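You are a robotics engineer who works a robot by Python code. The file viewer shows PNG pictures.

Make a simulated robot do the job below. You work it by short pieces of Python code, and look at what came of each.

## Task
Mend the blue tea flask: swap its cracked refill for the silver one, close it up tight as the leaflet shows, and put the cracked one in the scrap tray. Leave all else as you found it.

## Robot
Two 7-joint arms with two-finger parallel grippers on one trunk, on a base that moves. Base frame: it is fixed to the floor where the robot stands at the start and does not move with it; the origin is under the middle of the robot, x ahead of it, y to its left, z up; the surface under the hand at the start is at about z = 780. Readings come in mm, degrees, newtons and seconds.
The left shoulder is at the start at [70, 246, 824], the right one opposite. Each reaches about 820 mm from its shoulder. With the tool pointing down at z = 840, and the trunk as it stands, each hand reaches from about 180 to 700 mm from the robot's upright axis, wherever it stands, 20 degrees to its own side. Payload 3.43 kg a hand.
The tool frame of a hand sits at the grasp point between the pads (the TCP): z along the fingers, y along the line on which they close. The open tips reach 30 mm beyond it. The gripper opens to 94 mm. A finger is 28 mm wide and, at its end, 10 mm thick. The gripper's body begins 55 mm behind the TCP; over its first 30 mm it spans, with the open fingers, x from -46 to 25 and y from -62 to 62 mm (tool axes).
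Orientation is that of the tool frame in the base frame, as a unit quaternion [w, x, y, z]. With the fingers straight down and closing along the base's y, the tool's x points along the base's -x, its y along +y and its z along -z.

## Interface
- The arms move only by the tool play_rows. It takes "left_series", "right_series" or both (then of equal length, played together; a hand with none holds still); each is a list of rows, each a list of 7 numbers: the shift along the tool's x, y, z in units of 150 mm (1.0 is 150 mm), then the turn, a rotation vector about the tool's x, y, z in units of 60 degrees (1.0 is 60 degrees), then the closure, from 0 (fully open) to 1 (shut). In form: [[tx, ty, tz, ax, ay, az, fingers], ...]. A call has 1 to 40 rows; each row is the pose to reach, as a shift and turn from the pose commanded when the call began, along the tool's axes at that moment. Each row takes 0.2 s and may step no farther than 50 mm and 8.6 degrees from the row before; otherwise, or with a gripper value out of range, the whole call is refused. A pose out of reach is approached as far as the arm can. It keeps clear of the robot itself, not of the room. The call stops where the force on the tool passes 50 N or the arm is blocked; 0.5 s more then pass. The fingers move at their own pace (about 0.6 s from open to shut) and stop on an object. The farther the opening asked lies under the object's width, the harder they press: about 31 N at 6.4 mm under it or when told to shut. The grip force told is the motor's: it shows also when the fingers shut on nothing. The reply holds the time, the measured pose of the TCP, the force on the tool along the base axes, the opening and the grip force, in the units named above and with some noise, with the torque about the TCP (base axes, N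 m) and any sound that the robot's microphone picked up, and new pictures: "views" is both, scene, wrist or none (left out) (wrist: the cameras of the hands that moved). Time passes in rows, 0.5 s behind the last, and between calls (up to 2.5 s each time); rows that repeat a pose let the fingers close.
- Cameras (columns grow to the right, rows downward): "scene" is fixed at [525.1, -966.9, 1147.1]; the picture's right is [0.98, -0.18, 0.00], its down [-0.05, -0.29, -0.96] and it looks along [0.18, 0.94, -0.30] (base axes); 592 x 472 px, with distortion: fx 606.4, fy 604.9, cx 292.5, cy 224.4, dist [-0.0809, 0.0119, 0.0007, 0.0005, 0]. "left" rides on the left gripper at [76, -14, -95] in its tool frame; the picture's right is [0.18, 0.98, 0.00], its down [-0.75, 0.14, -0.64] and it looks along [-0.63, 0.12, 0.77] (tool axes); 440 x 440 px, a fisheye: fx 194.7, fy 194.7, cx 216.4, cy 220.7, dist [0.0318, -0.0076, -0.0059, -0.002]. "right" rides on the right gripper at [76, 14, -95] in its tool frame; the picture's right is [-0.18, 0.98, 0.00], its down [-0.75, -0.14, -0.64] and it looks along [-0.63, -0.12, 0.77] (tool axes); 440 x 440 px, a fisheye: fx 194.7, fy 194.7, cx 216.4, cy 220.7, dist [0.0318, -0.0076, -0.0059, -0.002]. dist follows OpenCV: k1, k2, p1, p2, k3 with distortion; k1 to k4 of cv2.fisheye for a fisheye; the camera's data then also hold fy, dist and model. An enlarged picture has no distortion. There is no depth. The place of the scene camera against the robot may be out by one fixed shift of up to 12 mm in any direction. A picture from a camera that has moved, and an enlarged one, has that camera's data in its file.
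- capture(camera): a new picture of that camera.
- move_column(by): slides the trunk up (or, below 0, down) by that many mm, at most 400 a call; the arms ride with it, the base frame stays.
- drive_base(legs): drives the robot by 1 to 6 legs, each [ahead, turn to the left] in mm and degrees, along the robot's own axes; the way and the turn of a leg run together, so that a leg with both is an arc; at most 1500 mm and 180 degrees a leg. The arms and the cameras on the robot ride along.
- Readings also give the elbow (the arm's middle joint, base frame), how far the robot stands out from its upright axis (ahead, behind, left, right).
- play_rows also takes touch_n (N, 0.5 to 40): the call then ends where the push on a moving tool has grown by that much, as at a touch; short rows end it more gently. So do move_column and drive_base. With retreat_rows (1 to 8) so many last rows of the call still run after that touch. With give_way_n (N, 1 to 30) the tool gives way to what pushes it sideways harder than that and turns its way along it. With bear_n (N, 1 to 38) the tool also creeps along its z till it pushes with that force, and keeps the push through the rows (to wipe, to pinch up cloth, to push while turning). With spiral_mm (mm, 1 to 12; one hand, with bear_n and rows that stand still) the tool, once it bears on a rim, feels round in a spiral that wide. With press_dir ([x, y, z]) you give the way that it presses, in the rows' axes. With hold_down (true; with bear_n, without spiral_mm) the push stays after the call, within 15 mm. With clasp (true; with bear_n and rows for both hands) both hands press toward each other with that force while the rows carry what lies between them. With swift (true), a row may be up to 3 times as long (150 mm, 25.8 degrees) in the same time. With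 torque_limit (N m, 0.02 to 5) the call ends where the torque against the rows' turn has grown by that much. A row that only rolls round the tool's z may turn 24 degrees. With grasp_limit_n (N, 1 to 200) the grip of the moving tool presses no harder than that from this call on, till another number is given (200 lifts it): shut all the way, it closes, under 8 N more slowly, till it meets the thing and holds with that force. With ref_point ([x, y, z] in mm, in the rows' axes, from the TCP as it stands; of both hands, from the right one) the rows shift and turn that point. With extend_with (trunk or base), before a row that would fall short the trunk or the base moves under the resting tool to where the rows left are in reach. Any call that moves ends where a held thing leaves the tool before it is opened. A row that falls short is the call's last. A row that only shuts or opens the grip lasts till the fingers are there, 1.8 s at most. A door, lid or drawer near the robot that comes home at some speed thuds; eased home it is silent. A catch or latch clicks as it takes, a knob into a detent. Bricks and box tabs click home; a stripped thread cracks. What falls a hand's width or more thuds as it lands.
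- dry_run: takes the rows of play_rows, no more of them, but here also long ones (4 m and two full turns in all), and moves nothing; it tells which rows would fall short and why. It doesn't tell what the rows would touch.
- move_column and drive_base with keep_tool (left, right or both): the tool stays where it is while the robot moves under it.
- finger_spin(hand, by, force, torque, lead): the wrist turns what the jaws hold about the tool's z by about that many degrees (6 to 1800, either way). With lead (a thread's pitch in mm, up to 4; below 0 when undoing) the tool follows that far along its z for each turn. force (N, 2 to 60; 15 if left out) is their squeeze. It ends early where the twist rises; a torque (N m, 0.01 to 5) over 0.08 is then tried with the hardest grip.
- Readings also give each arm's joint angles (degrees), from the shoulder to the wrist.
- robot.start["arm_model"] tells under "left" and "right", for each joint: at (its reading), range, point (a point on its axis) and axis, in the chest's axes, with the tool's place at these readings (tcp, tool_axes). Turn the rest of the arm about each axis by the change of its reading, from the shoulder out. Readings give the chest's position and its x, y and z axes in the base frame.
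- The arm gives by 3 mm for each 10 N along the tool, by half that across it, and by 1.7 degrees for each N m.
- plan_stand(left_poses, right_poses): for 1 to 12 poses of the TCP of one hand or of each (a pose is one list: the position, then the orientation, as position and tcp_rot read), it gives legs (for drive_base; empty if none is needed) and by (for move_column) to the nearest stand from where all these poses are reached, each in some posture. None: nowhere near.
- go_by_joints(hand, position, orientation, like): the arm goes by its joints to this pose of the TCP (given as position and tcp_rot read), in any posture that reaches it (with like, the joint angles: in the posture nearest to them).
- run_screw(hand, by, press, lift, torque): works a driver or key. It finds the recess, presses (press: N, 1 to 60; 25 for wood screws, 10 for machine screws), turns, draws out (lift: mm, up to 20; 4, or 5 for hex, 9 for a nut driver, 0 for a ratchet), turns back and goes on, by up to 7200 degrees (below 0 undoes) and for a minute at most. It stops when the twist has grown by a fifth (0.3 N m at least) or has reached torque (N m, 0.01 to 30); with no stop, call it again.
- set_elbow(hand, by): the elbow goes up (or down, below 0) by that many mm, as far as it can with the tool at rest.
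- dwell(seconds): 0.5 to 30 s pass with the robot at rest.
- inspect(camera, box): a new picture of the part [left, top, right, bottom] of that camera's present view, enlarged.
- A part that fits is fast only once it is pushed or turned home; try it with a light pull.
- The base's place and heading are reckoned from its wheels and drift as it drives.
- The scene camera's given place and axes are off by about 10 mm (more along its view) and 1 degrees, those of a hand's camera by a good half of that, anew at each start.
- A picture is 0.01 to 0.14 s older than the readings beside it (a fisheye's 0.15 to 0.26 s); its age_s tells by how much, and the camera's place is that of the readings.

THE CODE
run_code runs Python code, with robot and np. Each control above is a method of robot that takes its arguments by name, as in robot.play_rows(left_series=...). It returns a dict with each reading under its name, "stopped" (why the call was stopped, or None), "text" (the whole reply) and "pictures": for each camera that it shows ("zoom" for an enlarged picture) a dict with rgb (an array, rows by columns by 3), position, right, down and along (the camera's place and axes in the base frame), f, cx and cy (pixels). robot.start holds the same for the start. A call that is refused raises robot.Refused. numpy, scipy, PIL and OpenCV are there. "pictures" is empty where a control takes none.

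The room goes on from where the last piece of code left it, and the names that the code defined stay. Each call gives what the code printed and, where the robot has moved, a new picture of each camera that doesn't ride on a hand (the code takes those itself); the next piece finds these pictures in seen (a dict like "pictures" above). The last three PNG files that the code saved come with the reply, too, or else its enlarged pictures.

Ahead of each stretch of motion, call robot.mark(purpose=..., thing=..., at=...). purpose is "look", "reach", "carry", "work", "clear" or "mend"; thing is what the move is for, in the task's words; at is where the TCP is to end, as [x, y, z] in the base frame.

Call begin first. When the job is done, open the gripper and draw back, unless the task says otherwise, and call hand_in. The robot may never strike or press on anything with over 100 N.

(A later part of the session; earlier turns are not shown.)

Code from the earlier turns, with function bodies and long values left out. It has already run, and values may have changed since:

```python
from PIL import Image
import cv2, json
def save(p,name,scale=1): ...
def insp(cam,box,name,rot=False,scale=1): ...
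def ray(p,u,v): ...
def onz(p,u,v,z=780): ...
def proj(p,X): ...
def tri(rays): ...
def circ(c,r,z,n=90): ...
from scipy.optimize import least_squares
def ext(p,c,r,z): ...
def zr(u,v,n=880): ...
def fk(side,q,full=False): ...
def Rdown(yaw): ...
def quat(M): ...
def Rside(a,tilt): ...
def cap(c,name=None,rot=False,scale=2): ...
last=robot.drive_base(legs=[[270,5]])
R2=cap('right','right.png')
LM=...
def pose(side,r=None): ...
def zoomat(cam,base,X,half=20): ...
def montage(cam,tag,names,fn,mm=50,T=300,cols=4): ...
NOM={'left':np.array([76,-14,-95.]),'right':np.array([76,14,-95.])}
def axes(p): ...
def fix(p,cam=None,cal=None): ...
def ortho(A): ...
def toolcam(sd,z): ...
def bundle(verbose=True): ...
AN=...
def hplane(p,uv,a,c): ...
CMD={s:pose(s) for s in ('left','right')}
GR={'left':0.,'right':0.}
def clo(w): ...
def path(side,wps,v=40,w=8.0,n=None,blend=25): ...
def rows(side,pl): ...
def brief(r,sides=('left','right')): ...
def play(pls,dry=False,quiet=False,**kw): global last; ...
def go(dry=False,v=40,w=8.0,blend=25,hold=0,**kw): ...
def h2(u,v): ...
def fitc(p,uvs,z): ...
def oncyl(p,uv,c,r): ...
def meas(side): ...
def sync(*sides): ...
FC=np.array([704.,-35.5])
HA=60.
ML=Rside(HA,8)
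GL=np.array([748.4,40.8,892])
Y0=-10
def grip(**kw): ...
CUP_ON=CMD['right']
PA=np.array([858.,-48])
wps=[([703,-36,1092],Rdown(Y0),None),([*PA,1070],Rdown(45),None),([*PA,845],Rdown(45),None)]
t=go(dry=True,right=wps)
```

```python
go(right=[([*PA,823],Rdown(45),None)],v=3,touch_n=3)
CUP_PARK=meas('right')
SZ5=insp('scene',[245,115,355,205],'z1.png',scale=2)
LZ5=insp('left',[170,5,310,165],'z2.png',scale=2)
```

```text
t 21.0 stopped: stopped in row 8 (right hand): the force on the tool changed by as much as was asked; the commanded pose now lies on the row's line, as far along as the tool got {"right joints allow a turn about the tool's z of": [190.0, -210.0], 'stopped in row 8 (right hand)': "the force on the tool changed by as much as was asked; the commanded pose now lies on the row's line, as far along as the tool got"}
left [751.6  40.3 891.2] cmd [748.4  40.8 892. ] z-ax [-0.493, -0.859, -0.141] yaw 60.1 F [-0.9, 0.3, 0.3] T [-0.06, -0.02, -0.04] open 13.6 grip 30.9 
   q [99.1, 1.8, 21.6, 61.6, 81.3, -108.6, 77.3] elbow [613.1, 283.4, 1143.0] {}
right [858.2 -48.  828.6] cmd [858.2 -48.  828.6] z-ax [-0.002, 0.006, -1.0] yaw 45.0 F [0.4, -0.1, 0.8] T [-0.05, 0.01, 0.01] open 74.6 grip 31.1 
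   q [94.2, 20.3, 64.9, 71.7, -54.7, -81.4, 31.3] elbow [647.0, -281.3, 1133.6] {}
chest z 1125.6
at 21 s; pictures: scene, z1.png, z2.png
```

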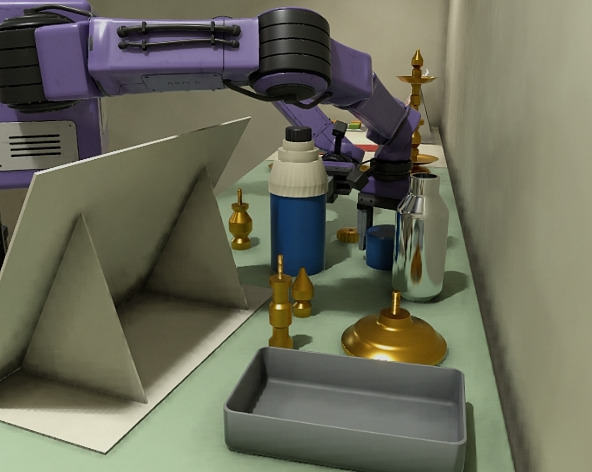

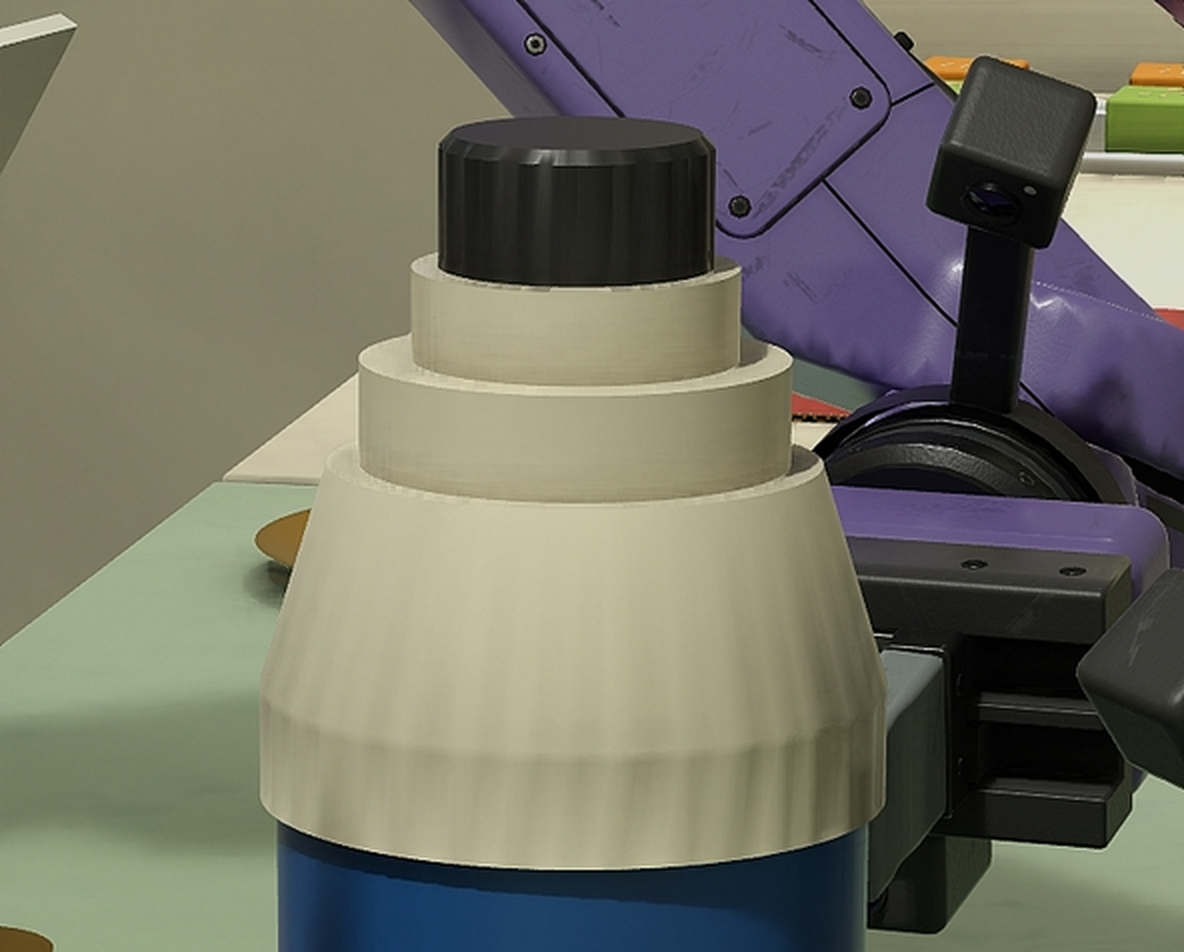

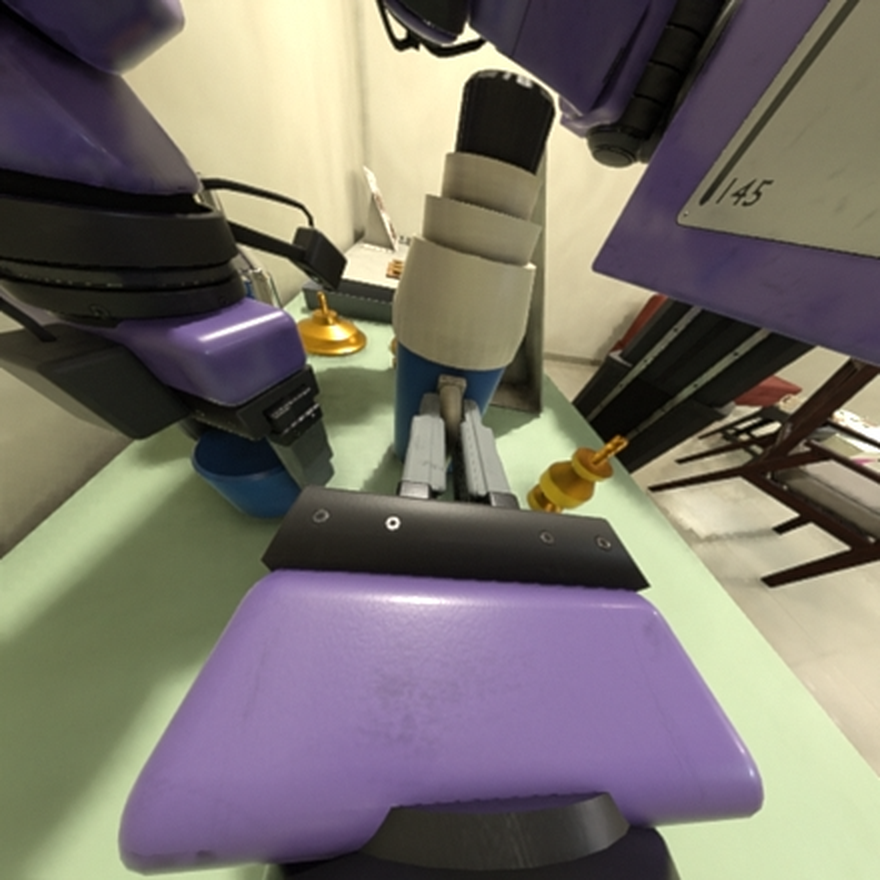

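```python
VR=np.array([0.982,-0.189])
def level(p,o,c=None,z0=980):
    c=FC if c is None else c; pf=fix(p,'scene')
    s=least_squares(lambda x:(np.array(ext(pf,c+VR*(x[2]-100),x[0],x[1]))[[0,1,3]]-o),[30,z0,100],diff_step=1e-3)
    return 'r %.1f z %.1f lateral %.1f'%(s.x[0],s.x[1],s.x[2]-100)
for n,o in dict(stop_top=[449,704,150],stop_ch=[438,715,165],stop_bot=[439,714,286],neck_top=[411,742,291],step_top=[358,793,396],cone_top=[326,824,504],bot=[260,886,869]).items(): print(n,level(SZ5,o))
robot.mark(purpose="clear",thing="flask cup",at=[858,-48,900])
grip(right=92,quiet=True)
robot.mark(purpose="reach",thing="flask stopper",at=[704,-36,1062])
go(right=[([*PA,900],Rdown(45),92),([845,-48,1075],Rdown(25),80),([*FC,1080],Rdown(Y0),66),([*FC,1062],Rdown(Y0),66)],v=36,blend=28)
RZ6=insp('right',[150,120,280,250],'z1.png',False,2)
SZ6=insp('scene',[245,85,355,175],'z2.png',scale=2)
```

```text
stop_top r 19.3 z 1016.3 lateral 1.5
stop_ch r 21.0 z 1014.3 lateral 1.5
stop_bot r 20.9 z 996.3 lateral 1.7
neck_top r 25.2 z 996.2 lateral 1.7
step_top r 33.3 z 981.9 lateral 1.6
cone_top r 38.2 z 966.6 lateral 1.7
bot r 48.8 z 913.7 lateral 1.8
t 24.8 stopped: None {"right joints allow a turn about the tool's z of": [110.0, -330.0]}
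left [751.7  40.2 891.2] cmd [748.4  40.8 892. ] z-ax [-0.493, -0.859, -0.137] yaw 60.1 F [-0.6, 0.6, 0.3] T [-0.05, -0.01, -0.09] open 13.6 grip 31.3 
   q [99.1, 1.8, 21.6, 61.5, 81.3, -108.6, 77.3] elbow [609.2, 281.5, 1145.1] {}
right [ 704.1  -33.8 1062.4] cmd [ 704.   -35.5 1062. ] z-ax [0.006, -0.005, -1.0] yaw -10.1 F [0.6, -0.2, 0.5] T [0.02, -0.03, -0.01] open 66.3 grip 0.0 
   q [138.9, 27.8, 58.5, 108.2, -24.0, -90.0, 104.3] elbow [553.6, -329.9, 1317.3] {}
chest z 1125.9
at 25 s; pictures: scene, z1.png, z2.png
```

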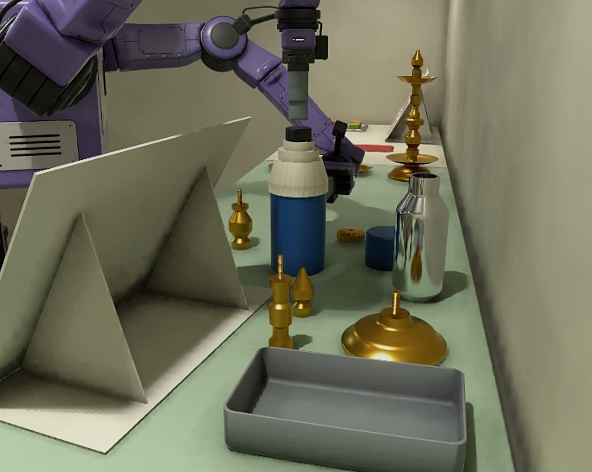

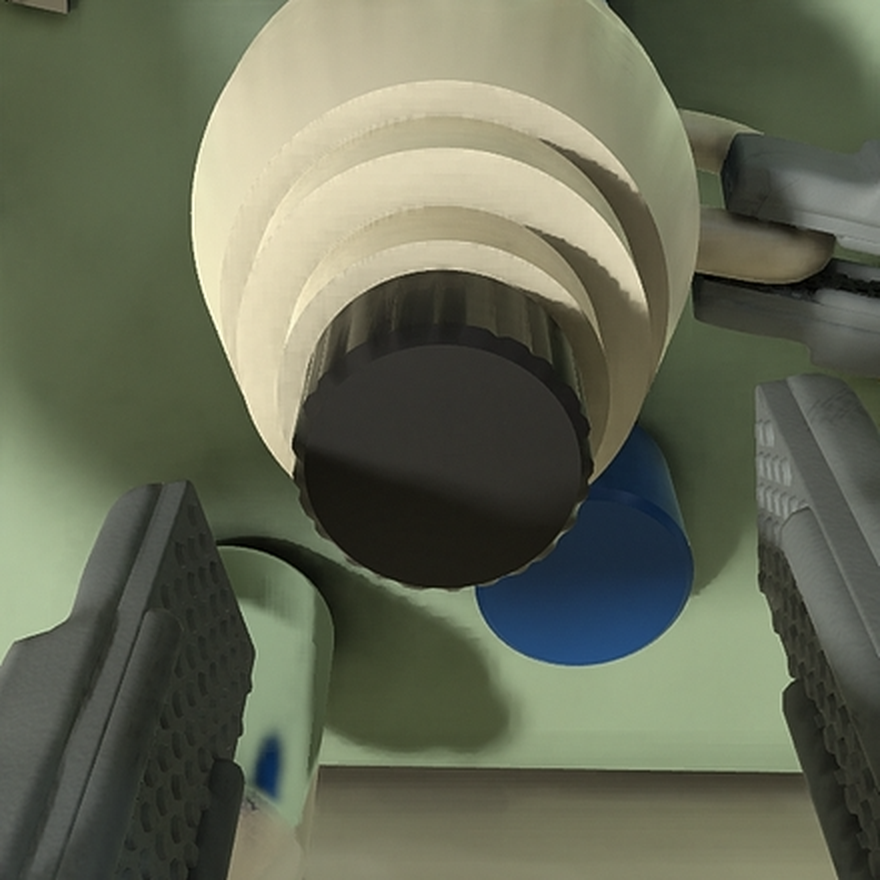

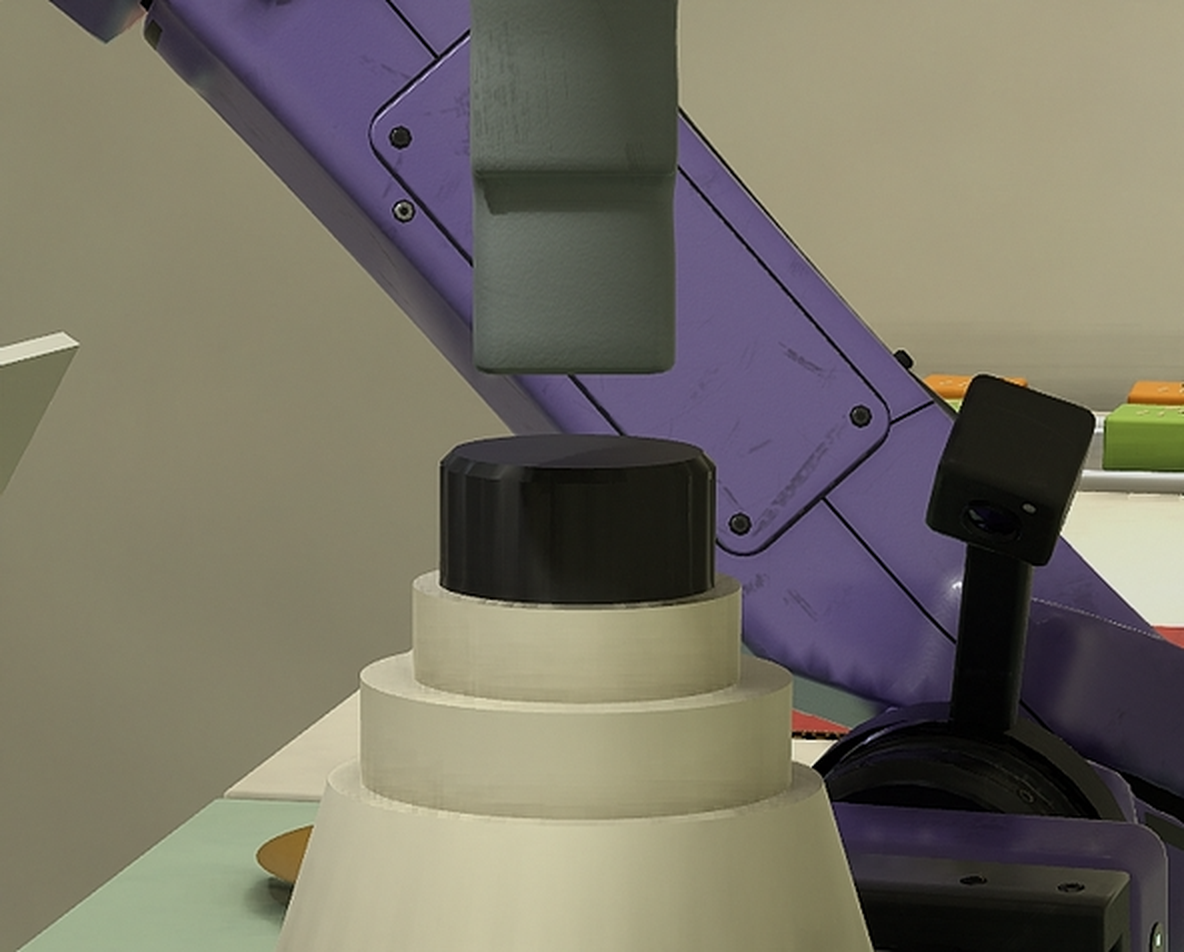

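```python
x,f_=fitc(fix(RZ6,'right'),[(304,460),(440,343),(582,465),(445,587),(345,378),(541,379)],1016.3);print(x,f_)
x2,f_=fitc(fix(RZ6,'right'),[(278,400),(300,313),(360,258),(440,240),(530,262),(590,320),(610,400)],996.2);print(x2,f_)
sync('right');print(CMD['right'][0])
FC=(x[:2]+x2[:2])/2
if np.linalg.norm(FC-[705,-36.5])<3:
    robot.mark(purpose="reach",thing="flask stopper",at=[*map(float,FC),1029])
    go(right=[([*FC,1029],Rdown(Y0),56)],v=20)
SZ6=insp('scene',[245,85,355,175],'z2.png',scale=2)
```

```text
[703.7 -38.8  18.9] [ 0.  -0.   0.1 -0.   0.  -0. ]
[703.8 -38.8  24.8] [-0.1  0.1  0.2 -0.1 -0.1 -0.   0.1]
[ 704.1  -33.6 1062.3]
t 25.9 stopped: None {"right joints allow a turn about the tool's z of": [130.0, -330.0]}
left [751.7  40.3 891.1] cmd [748.4  40.8 892. ] z-ax [-0.493, -0.859, -0.137] yaw 60.1 F [-1.1, 1.1, 0.7] T [-0.04, -0.03, -0.07] open 13.6 grip 31.8 
   q [99.1, 1.8, 21.6, 61.5, 81.3, -108.6, 77.3] elbow [609.0, 283.4, 1144.2] {}
right [ 704.4  -39.4 1028.8] cmd [ 703.7  -38.8 1029. ] z-ax [-0.004, -0.002, -1.0] yaw -10.1 F [-0.2, 0.6, -0.3] T [0.02, 0.03, 0.05] open 56.3 grip 0.2 
   q [136.7, 28.6, 55.9, 111.1, -28.9, -84.9, 103.1] elbow [563.5, -331.9, 1308.2] {}
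chest z 1125.9
at 26 s; pictures: scene, z2.png
```

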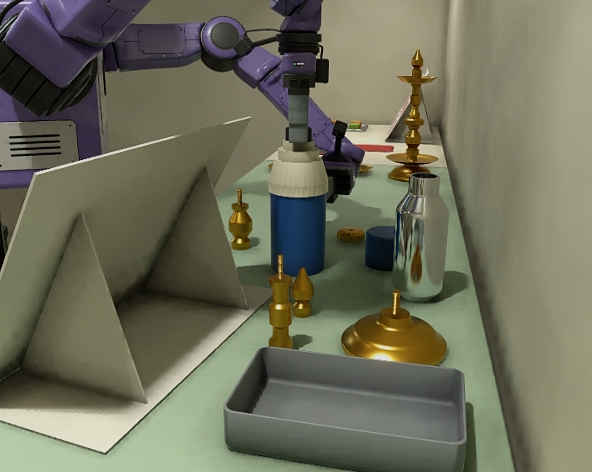

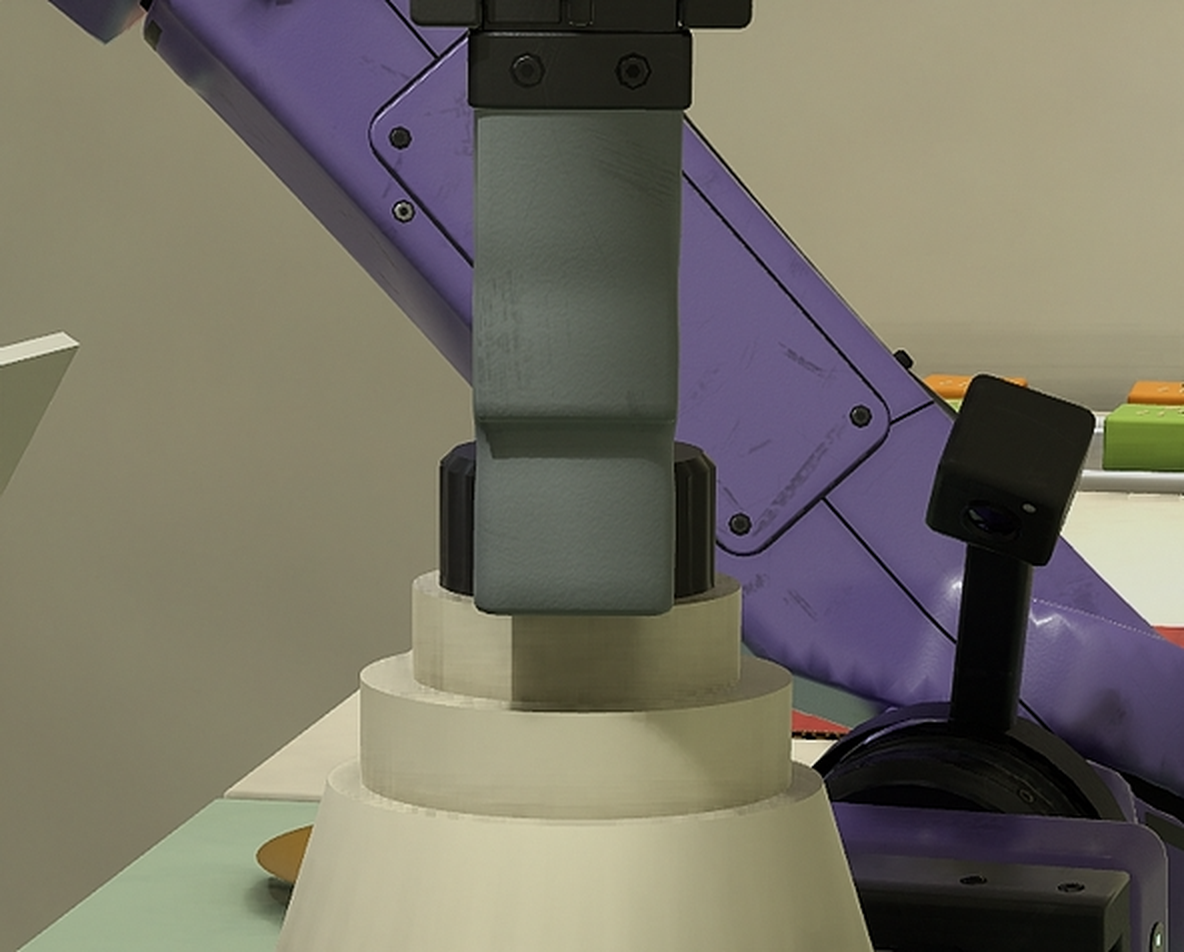

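```python
def view(cam,X,mm=50,T=800,fn=None,up=True,overlay=None):
    base=cap(cam);X=np.array(X,float)
    bf=fix(base,cam);o=bf['position'];a=X-o;D=np.linalg.norm(a);a/=D
    rt=np.cross([0,0,-1.],a);rt/=np.linalg.norm(rt);dn=np.cross(a,rt)
    cs=proj(bf,[X+mm*(i*rt+j*dn) for i in(-1,0,1) for j in(-1,0,1)]);H,W=base['rgb'].shape[:2]
    box=[int(max(0,cs[:,0].min())),int(max(0,cs[:,1].min())),int(min(W,cs[:,0].max()+1)),int(min(H,cs[:,1].max()+1))]
    z=fix(robot.inspect(camera=cam,box=box)['pictures']['zoom'],cam)
    f=T/2/(mm/D);uu,vv=np.meshgrid(np.arange(T),np.arange(T))
    pts=o+D*(a+((uu.ravel()-T/2)/f)[:,None]*rt+((vv.ravel()-T/2)/f)[:,None]*dn)
    q=proj(bf,pts).astype(np.float32).reshape(T,T,2);im=cv2.remap(base['rgb'],q[...,0],q[...,1],cv2.INTER_CUBIC)
    q=proj(z,pts).astype(np.float32).reshape(T,T,2);im2=cv2.remap(z['rgb'],q[...,0],q[...,1],cv2.INTER_CUBIC)
    hh,ww=z['rgb'].shape[:2];m=(q[...,0]>1)&(q[...,0]<ww-2)&(q[...,1]>1)&(q[...,1]<hh-2);im[m]=im2[m]
    v=dict(position=o,right=rt,down=dn,along=a,f=f,cx=T/2,cy=T/2,rgb=im.copy())
    for c in overlay or []:
        for u_,v_ in proj(v,c): cv2.circle(im,(int(round(u_)),int(round(v_))),1,(255,0,0),-1)
    if fn: Image.fromarray(im).save(fn)
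    return v
view('left',[*FC,1000],36,fn='v1.png');
```

```text
at 26 s; pictures: v1.png
```

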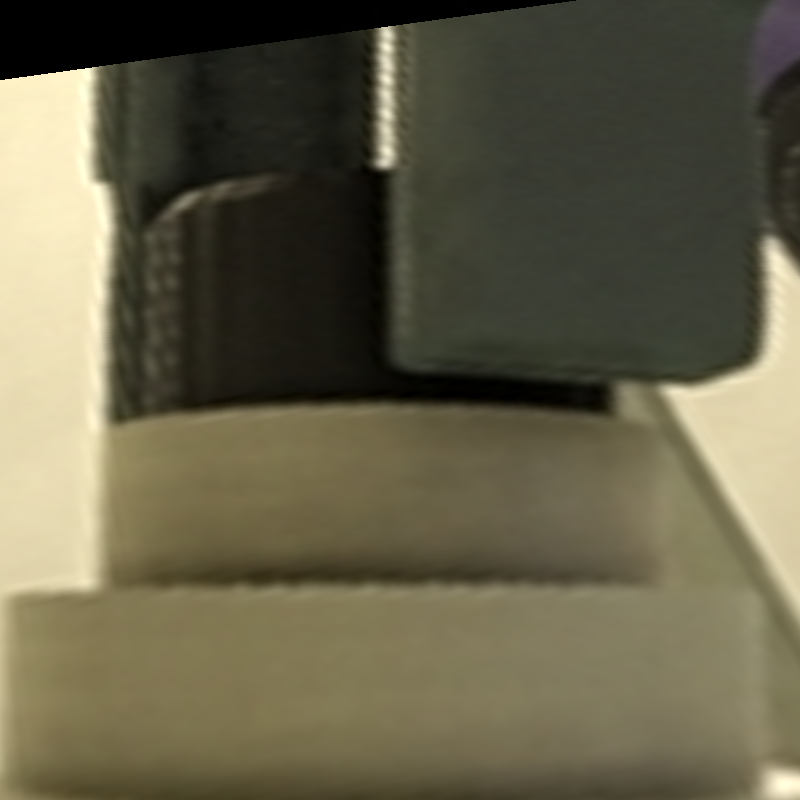

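```python
REF0=view('scene',[*FC,960],70,T=1000)
robot.mark(purpose="work",thing="flask stopper",at=[*map(float,FC),1036])
last=robot.finger_spin(hand='right',by=-360,force=30,torque=1.0,lead=-3)
brief(last)
SZ7=insp('scene',[245,85,355,175],'z2.png',scale=2)
view('left',[*FC,990],45,fn='v1.png');
```

```text
t 38.8 stopped: None {'fingers rolled': -360.0, 'strokes': 3}
left [751.8  40.3 891.2] cmd [748.4  40.8 892. ] z-ax [-0.49, -0.861, -0.136] yaw 60.3 F [-0.1, 1.2, 0.8] T [-0.14, -0.04, 0.01] open 13.6 grip 30.7 
   q [99.0, 1.8, 21.6, 61.6, 81.4, -108.6, 77.3] elbow [610.0, 285.0, 1145.2] {'left_mean force': [0.22, 0.36, 0.54]}
right [ 706.4  -39.2 1032.5] cmd [ 703.7  -38.8 1029. ] z-ax [0.0, -0.0, -1.0] yaw 169.8 F [0.3, 0.9, -0.5] T [0.01, 0.0, -0.03] open 61.4 grip 0.1 
   q [124.4, 33.9, 69.5, 110.2, -33.8, -97.3, -66.5] elbow [587.6, -348.5, 1262.4] {'right_mean force': [-0.13, -0.32, -2.19]}
chest z 1126.0
at 39 s; pictures: scene, z2.png, v1.png
```

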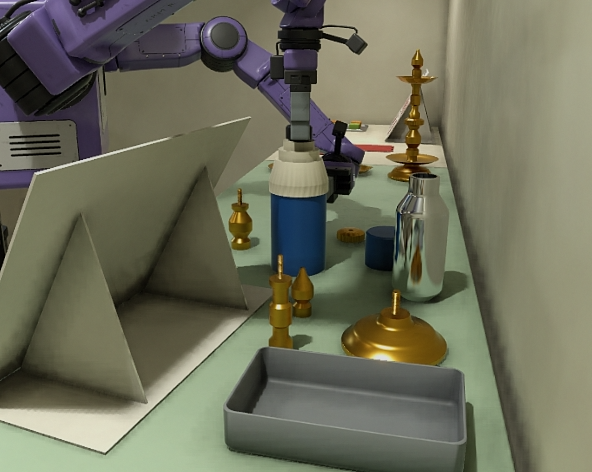

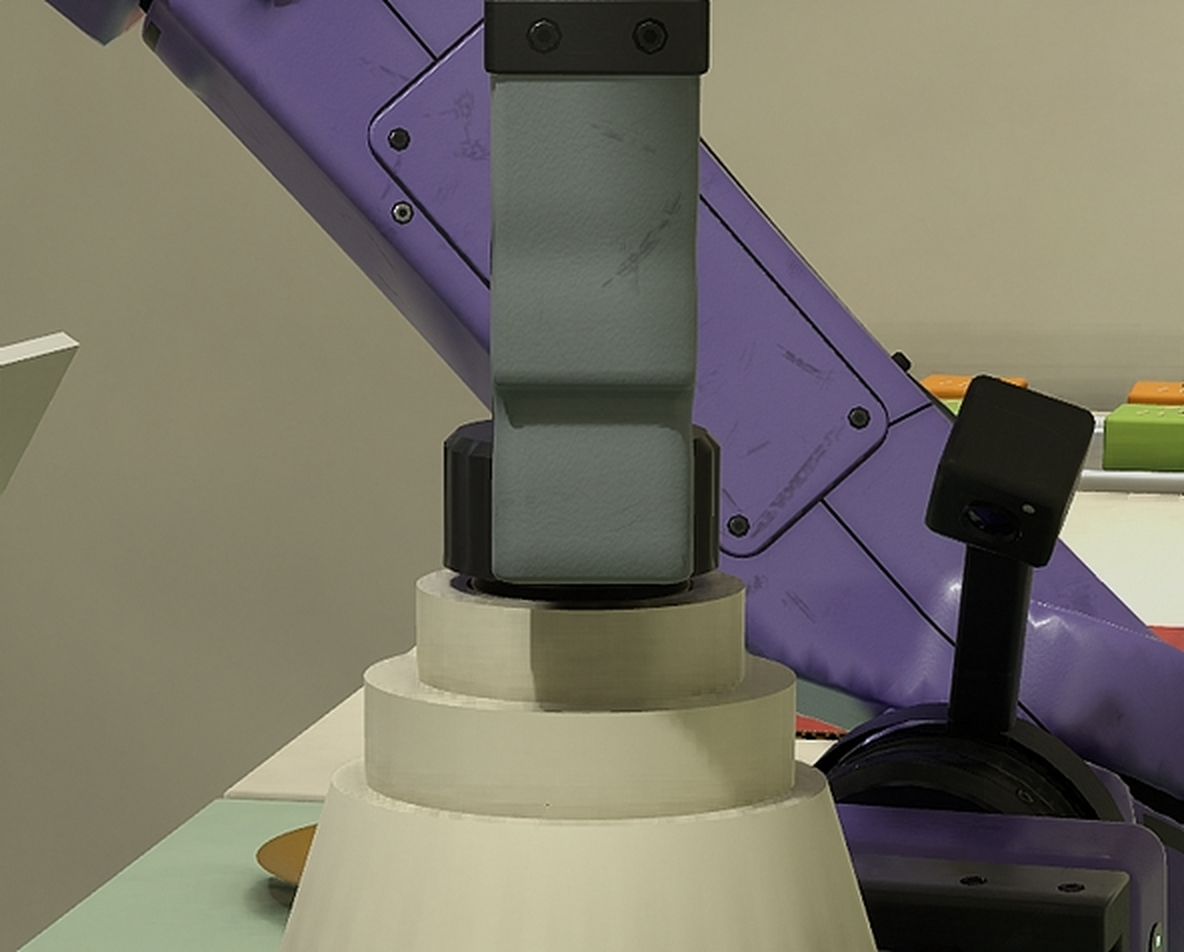

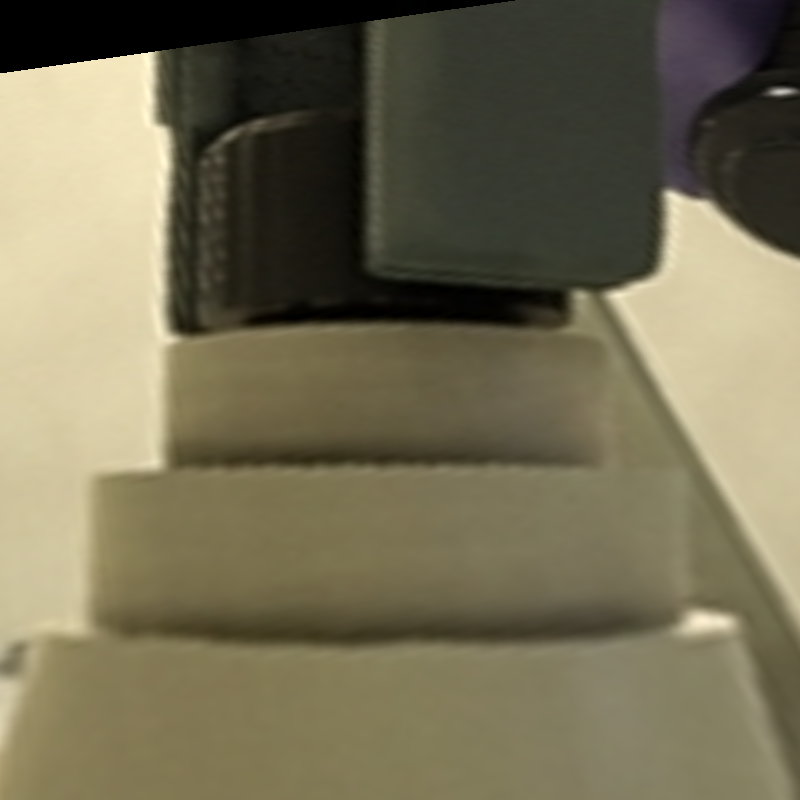

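```python
last=robot.finger_spin(hand='right',by=-1440,force=25,torque=0.6,lead=-3)
brief(last)
SZ7=insp('scene',[245,85,355,175],'z2.png',scale=2)
view('left',[*FC,990],45,fn='v1.png');
```

```text
t 76.9 stopped: it has come off its thread and is still held {'fingers rolled': -850.0, 'strokes': 6}
left [751.8  40.1 891.1] cmd [748.4  40.8 892. ] z-ax [-0.49, -0.861, -0.137] yaw 60.3 F [-0.2, 0.1, -0.5] T [-0.11, 0.06, 0.04] open 13.6 grip 31.4 
   q [96.4, 1.3, 21.4, 59.1, 81.3, -108.9, 77.1] elbow [610.6, 280.7, 1147.1] {}
right [ 704.1  -38.1 1043.9] cmd [ 703.7  -38.8 1029. ] z-ax [0.006, 0.015, -1.0] yaw -60.5 F [-0.1, 0.0, -0.7] T [0.0, 0.0, -0.02] open 40.6 grip 22.9 
   q [88.5, 35.5, 107.0, 111.3, -37.0, -132.2, -170.2] elbow [622.2, -353.9, 1144.6] {}
chest z 1140.5
at 77 s; pictures: scene, z2.png, v1.png
```

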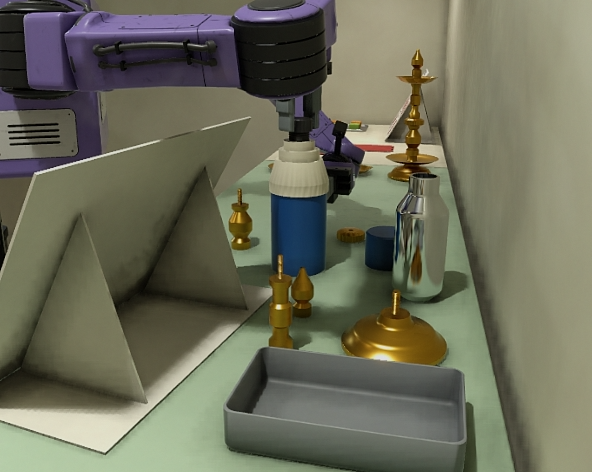

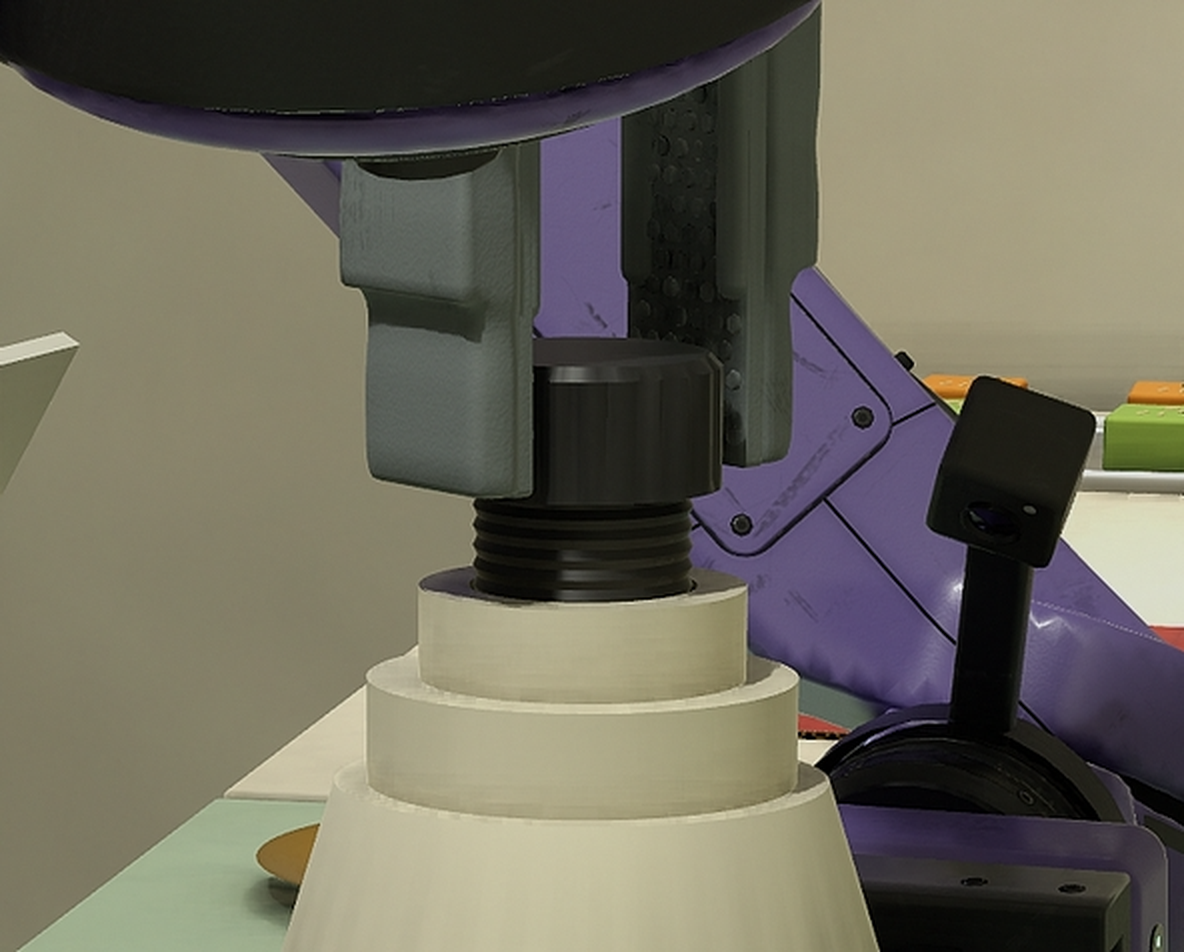

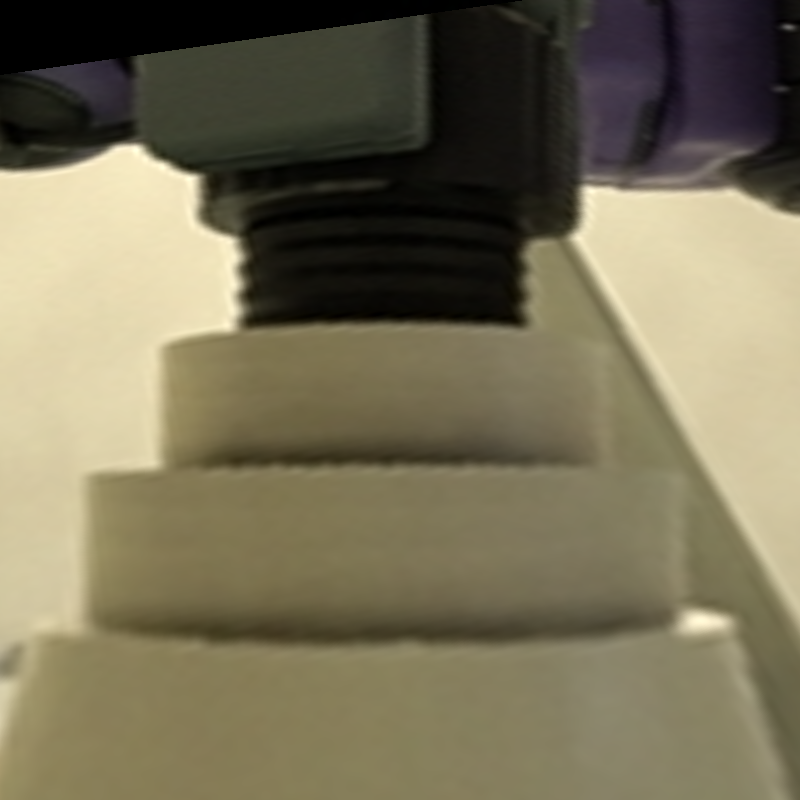

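```python
N_=np.array([0.932,-0.362]);T_=np.array([0.362,0.932])
def dl(X): return np.array([X[:2]@N_,X[:2]@T_])
R2f=fix(R2,'right')
for uv in [(400,27),(560,73),(700,152),(830,272),(505,101)]: print(dl(onz(R2f,*h2(*uv))))
print(dl(LM['brass']))
sync('right');GR['right']=1.0;STOP_OFF=CMD['right']
PS=N_*452+T_*322
p0=CMD['right'][0];print(PS)
wps=[(p0+[0,0,22],Rdown(299.5),None),([690,-20,1100],Rdown(250),None),([610,60,1100],Rdown(160),None),([*PS,1060],Rdown(69),None)]
t=go(dry=True,right=wps,v=16,w=16,blend=8)
if 'every row' in t:
    robot.mark(purpose="carry",thing="flask stopper",at=[*map(float,PS),830])
    go(right=wps,v=16,w=16,blend=8,swift=True)
cap('right','right.png');
view('scene',[*FC,985],50,fn='v1.png');
```

```text
[381.7 -36.2]
[383.4 209.5]
[386.9 484.6]
[388.7 972.4]
[464.1 145.3]
[548.6 302.7]
[537.8 136.5]
dry {'right': 20} every row is in reach
t 81.5 stopped: None {"right joints allow a turn about the tool's z of": [130.0, -190.0]}
left [751.8  40.1 891.1] cmd [748.4  40.8 892. ] z-ax [-0.49, -0.861, -0.137] yaw 60.3 F [0.1, -0.9, 0.3] T [-0.06, 0.06, 0.01] open 13.6 grip 30.8 
   q [96.5, 1.3, 21.4, 59.2, 81.3, -108.8, 77.1] elbow [610.6, 280.7, 1147.1] {}
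right [ 538.5  134.5 1061.4] cmd [ 537.8  136.5 1060. ] z-ax [-0.004, -0.001, -1.0] yaw 69.0 F [0.8, -0.8, 0.3] T [0.02, 0.01, -0.02] open 40.5 grip 30.6 
   q [154.8, -5.4, 66.8, 107.0, -4.7, -70.7, 33.0] elbow [488.1, -167.8, 1394.9] {}
chest z 1140.4
at 81 s; pictures: scene, right.png, v1.png
```

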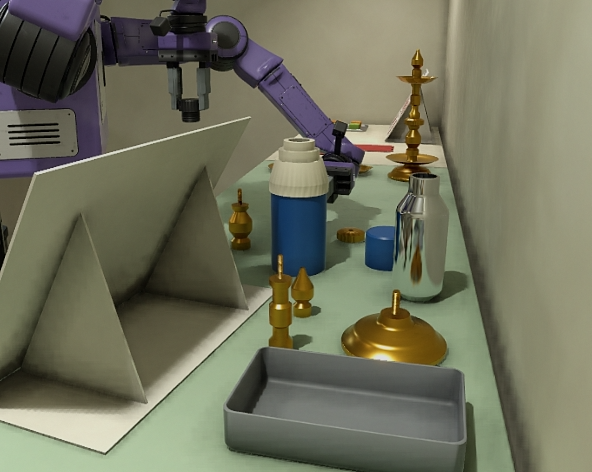

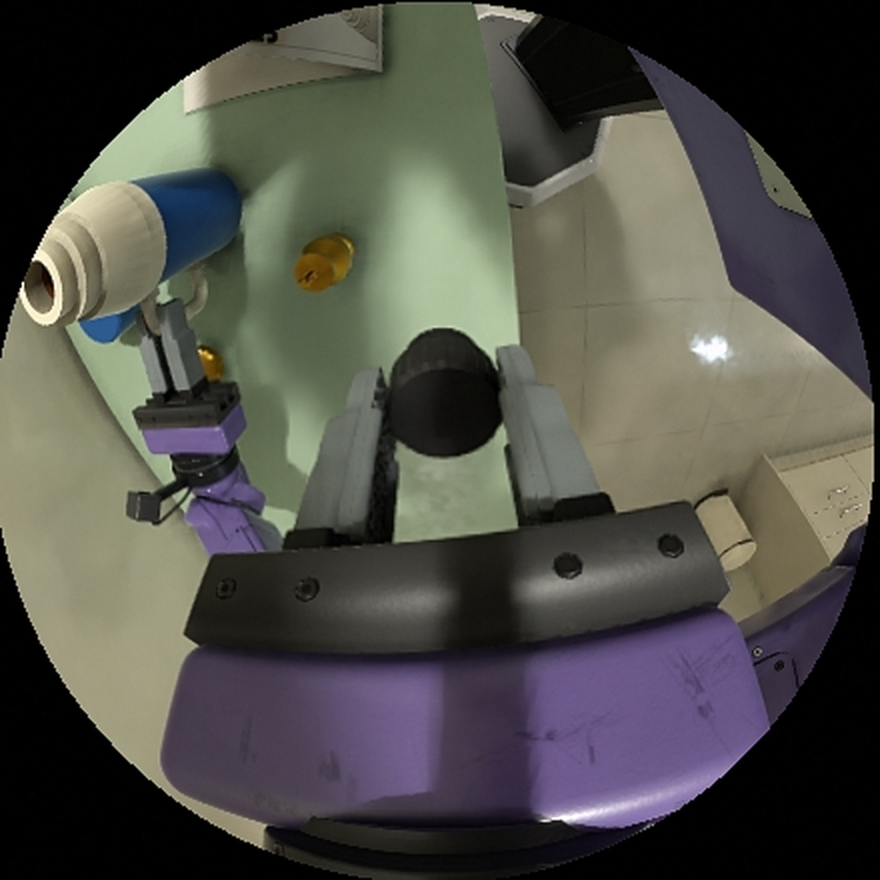

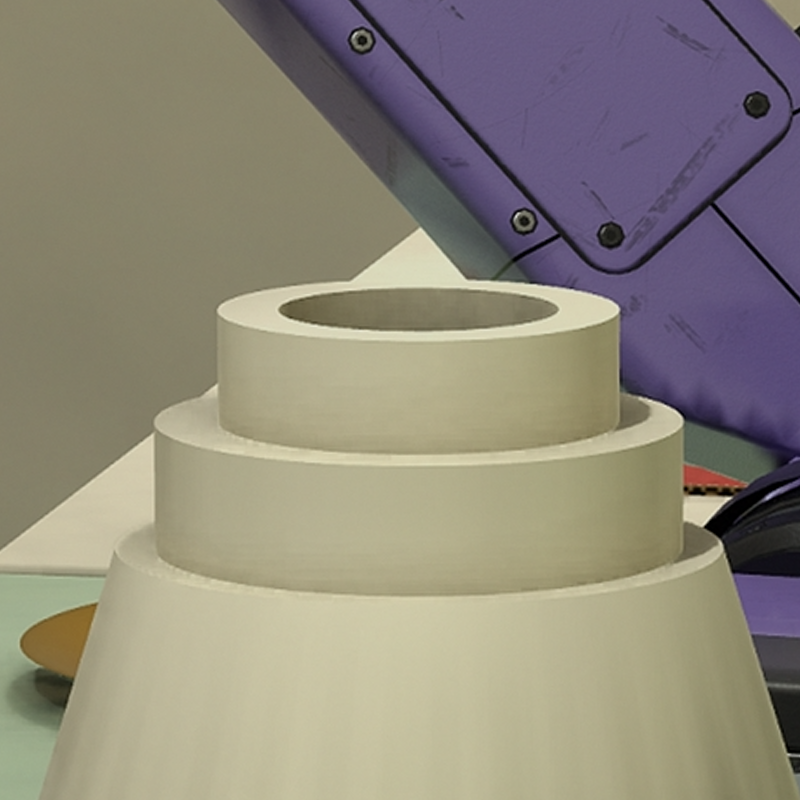

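```python
p,M=meas('right')
VS=view('scene',p+[0,0,-30],40,fn='v1.png',overlay=[circ(p,16,p[2]-47,40)])
wps=[([*PS,842],Rdown(69),None)]
t=go(dry=True,right=wps+[([*PS,820],Rdown(69),None)])
if 'every row' in t:
    go(right=wps,v=36)
    if not last['stopped']: go(right=[([*PS,820],Rdown(69),None)],v=3,touch_n=3)
STOP_PARK=meas('right')
cap('left','left.png');
```

```text
dry {'right': 7} every row is in reach
t 84.6 stopped: None {"right joints allow a turn about the tool's z of": [120.0, -250.0]}
left [751.8  40.2 891.1] cmd [748.4  40.8 892. ] z-ax [-0.493, -0.859, -0.135] yaw 60.1 F [0.9, 0.0, -0.1] T [-0.07, 0.05, -0.02] open 13.6 grip 31.0 
   q [96.5, 1.3, 21.4, 59.2, 81.3, -108.9, 77.1] elbow [610.6, 280.7, 1147.1] {}
right [536.2 137.  844.8] cmd [537.8 136.5 842. ] z-ax [-0.002, -0.001, -1.0] yaw 69.1 F [0.4, -0.7, -0.3] T [0.01, -0.04, 0.0] open 40.5 grip 30.5 
   q [102.5, -7.3, 65.5, 106.9, -64.5, -72.7, 65.9] elbow [635.9, -143.6, 1187.6] {}
chest z 1140.0
t 86.4 stopped: stopped in row 6 (right hand): the force on the tool changed by as much as was asked; the commanded pose now lies on the row's line, as far along as the tool got {"right joints allow a turn about the tool's z of": [120.0, -250.0], 'stopped in row 6 (right hand)': "the force on the tool changed by as much as was asked; the commanded pose now lies on the row's line, as far along as the tool got"}
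left [751.7  40.2 891.1] cmd [748.4  40.8 892. ] z-ax [-0.49, -0.861, -0.135] yaw 60.4 F [1.2, 0.5, 0.0] T [-0.04, 0.05, 0.04] open 13.6 grip 31.1 
   q [96.6, 1.3, 21.4, 59.2, 81.3, -108.9, 77.1] elbow [610.6, 280.7, 1147.1] {}
right [538.  135.9 833.1] cmd [538.  135.9 833.1] z-ax [-0.003, -0.002, -1.0] yaw 69.1 F [0.9, -1.1, 1.4] T [-0.01, -0.02, -0.01] open 40.5 grip 30.7 
   q [101.6, -8.0, 64.0, 106.0, -65.8, -71.2, 65.3] elbow [633.7, -141.2, 1183.1] {}
chest z 1139.3
at 86 s; pictures: scene, v1.png, left.png
```

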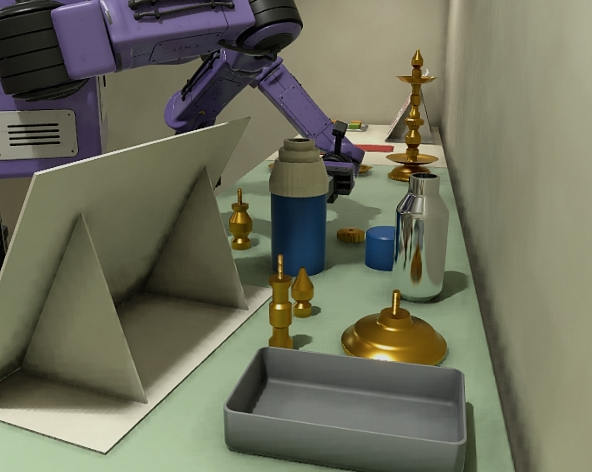

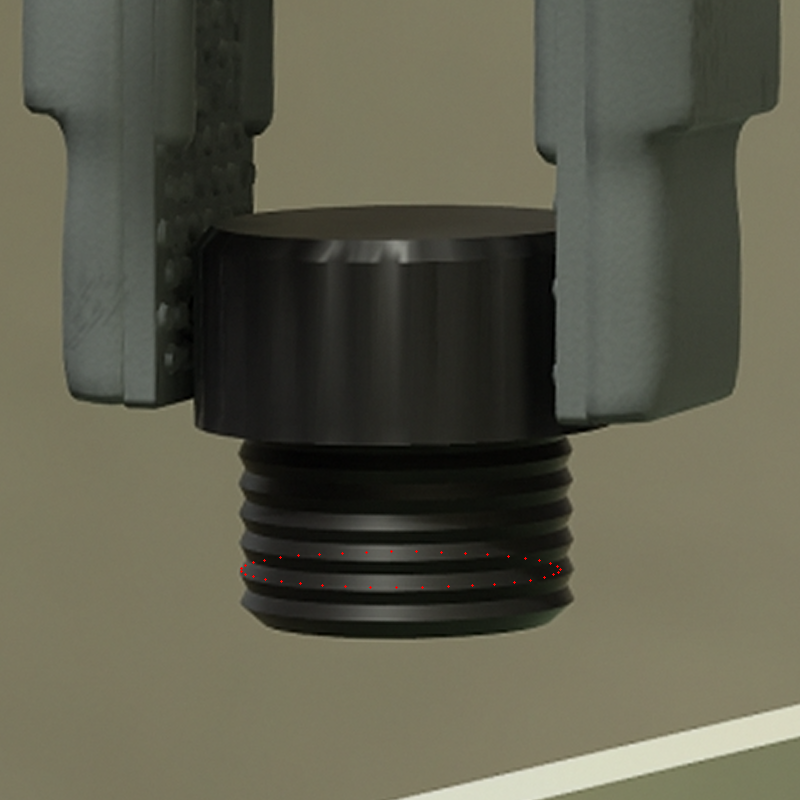

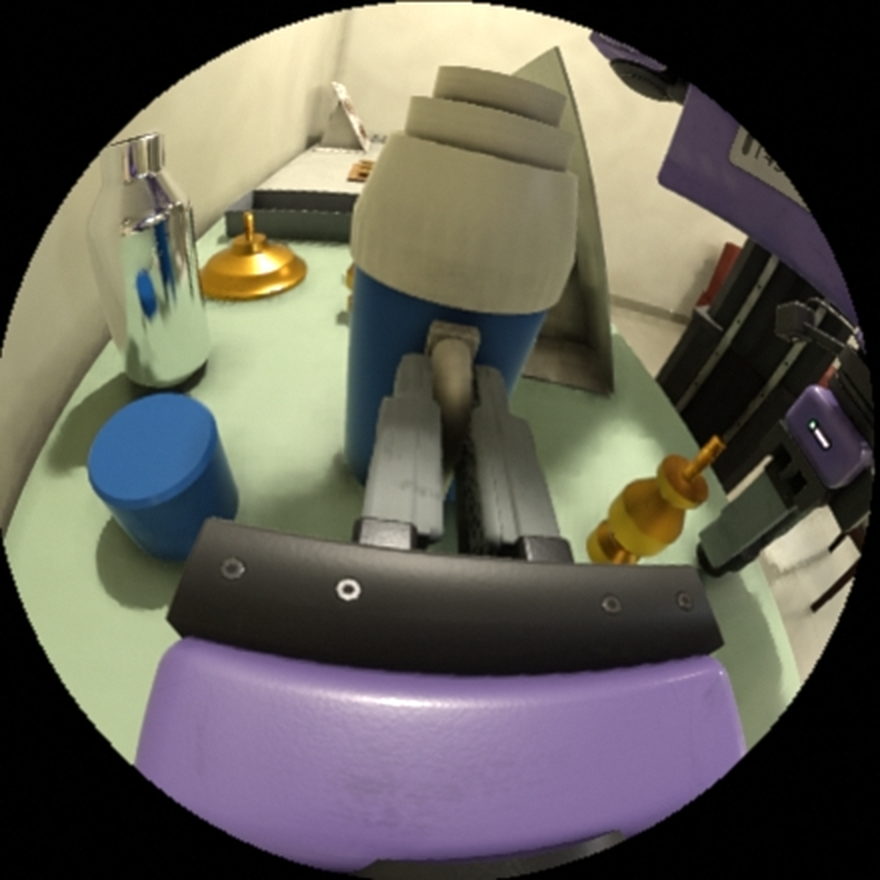

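```python
robot.mark(purpose="clear",thing="flask stopper",at=[*map(float,PS),920])
grip(right=58,quiet=True)
FC=np.array([705.2,-38.8])
robot.mark(purpose="reach",thing="flask shoulder",at=[*map(float,FC),1040])
go(right=[([*PS,920],Rdown(69),58),([560,110,1060],Rdown(45),75),([*FC,1060],Rdown(Y0),84),([*FC,1040],Rdown(Y0),84)],v=36,blend=28)
def top(X,mm,fn='v1.png',ov=None,cam='right',T=800):
    """metric top-down rectification on the plane z=X[2]; x up, y left"""
    X=np.array(X,float);v=view(cam,X,mm*1.15,T=1000)
    uu,vv=np.meshgrid(np.arange(T),np.arange(T));s=2*mm/T
    pts=X+np.stack([-(vv.ravel()-T/2)*s,-(uu.ravel()-T/2)*s,0*uu.ravel()],1)
    q=proj(v,pts).astype(np.float32).reshape(T,T,2);im=cv2.remap(v['rgb'],q[...,0],q[...,1],cv2.INTER_CUBIC)
    raw=im.copy()
    for r in ov or []:
        for a in np.linspace(0,2*np.pi,48): cv2.circle(im,(int(round(T/2+r/s*np.cos(a))),int(round(T/2+r/s*np.sin(a)))),1,(255,0,0),-1)
    if fn: Image.fromarray(im).save(fn)
    return dict(rgb=raw,X=X,s=s,T=T)
def findc(tp,r,rng=5,dr=1.0):
    from scipy.ndimage import map_coordinates,gaussian_filter
    from scipy.optimize import minimize
    im=tp['rgb'].astype(float);s=tp['s'];T=tp['T']
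    gx=[gaussian_filter(im[...,k],2.5,order=(0,1)) for k in range(3)];gy=[gaussian_filter(im[...,k],2.5,order=(1,0)) for k in range(3)]
    a=np.linspace(0,2*np.pi,120,endpoint=False);ca,sa=np.cos(a),np.sin(a)
    def sc(x):
        u=T/2+(-x[1]+x[2]*ca)/s;v=T/2+(-x[0]+x[2]*sa)/s
        g=np.sqrt(sum((map_coordinates(gx[k],[v,u],order=1)*ca+map_coordinates(gy[k],[v,u],order=1)*sa)**2 for k in range(3)))
        return -np.sqrt(g).mean()
    c=[(sc((i,j,rr)),i,j,rr) for i in np.arange(-rng,rng+.1,.5) for j in np.arange(-rng,rng+.1,.5) for rr in np.arange(r-dr,r+dr+.01,.5)]
    b=min(c);m=minimize(sc,b[1:],method='Nelder-Mead',options=dict(initial_simplex=np.array(b[1:])+np.r_[np.zeros((1,3)),np.eye(3)*.2]))
    return tp['X'][:2]+m.x[:2],round(float(m.x[2]),2),round(float(-m.fun),2)
tp=top([*FC,996.2],40,ov=[25,17.4]);print(findc(tp,25),findc(tp,17.4))
view('scene',[*FC,990],50,fn='v2.png');cap('left','left.png');
```

```text
t 90.6 stopped: None {"right joints allow a turn about the tool's z of": [130.0, -330.0]}
left [751.8  40.2 891.2] cmd [748.4  40.8 892. ] z-ax [-0.491, -0.86, -0.137] yaw 60.3 F [0.2, 0.2, -0.9] T [-0.08, 0.03, 0.0] open 13.6 grip 31.0 
   q [96.5, 1.3, 21.4, 59.1, 81.3, -108.9, 77.2] elbow [610.6, 280.7, 1147.1] {}
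right [ 703.   -40.7 1039.6] cmd [ 705.2  -38.8 1040. ] z-ax [0.004, -0.0, -1.0] yaw -10.4 F [-0.1, 0.5, -0.8] T [0.0, -0.01, 0.0] open 84.4 grip 0.1 
   q [134.8, 29.6, 57.6, 111.4, -30.6, -85.9, 105.0] elbow [569.8, -335.1, 1315.2] {}
chest z 1139.9
(array([706.2, -39.5]), 24.96, 3.54) (array([706.1, -39.5]), 17.39, 5.72)
at 91 s; pictures: scene, v1.png, v2.png, left.png
```

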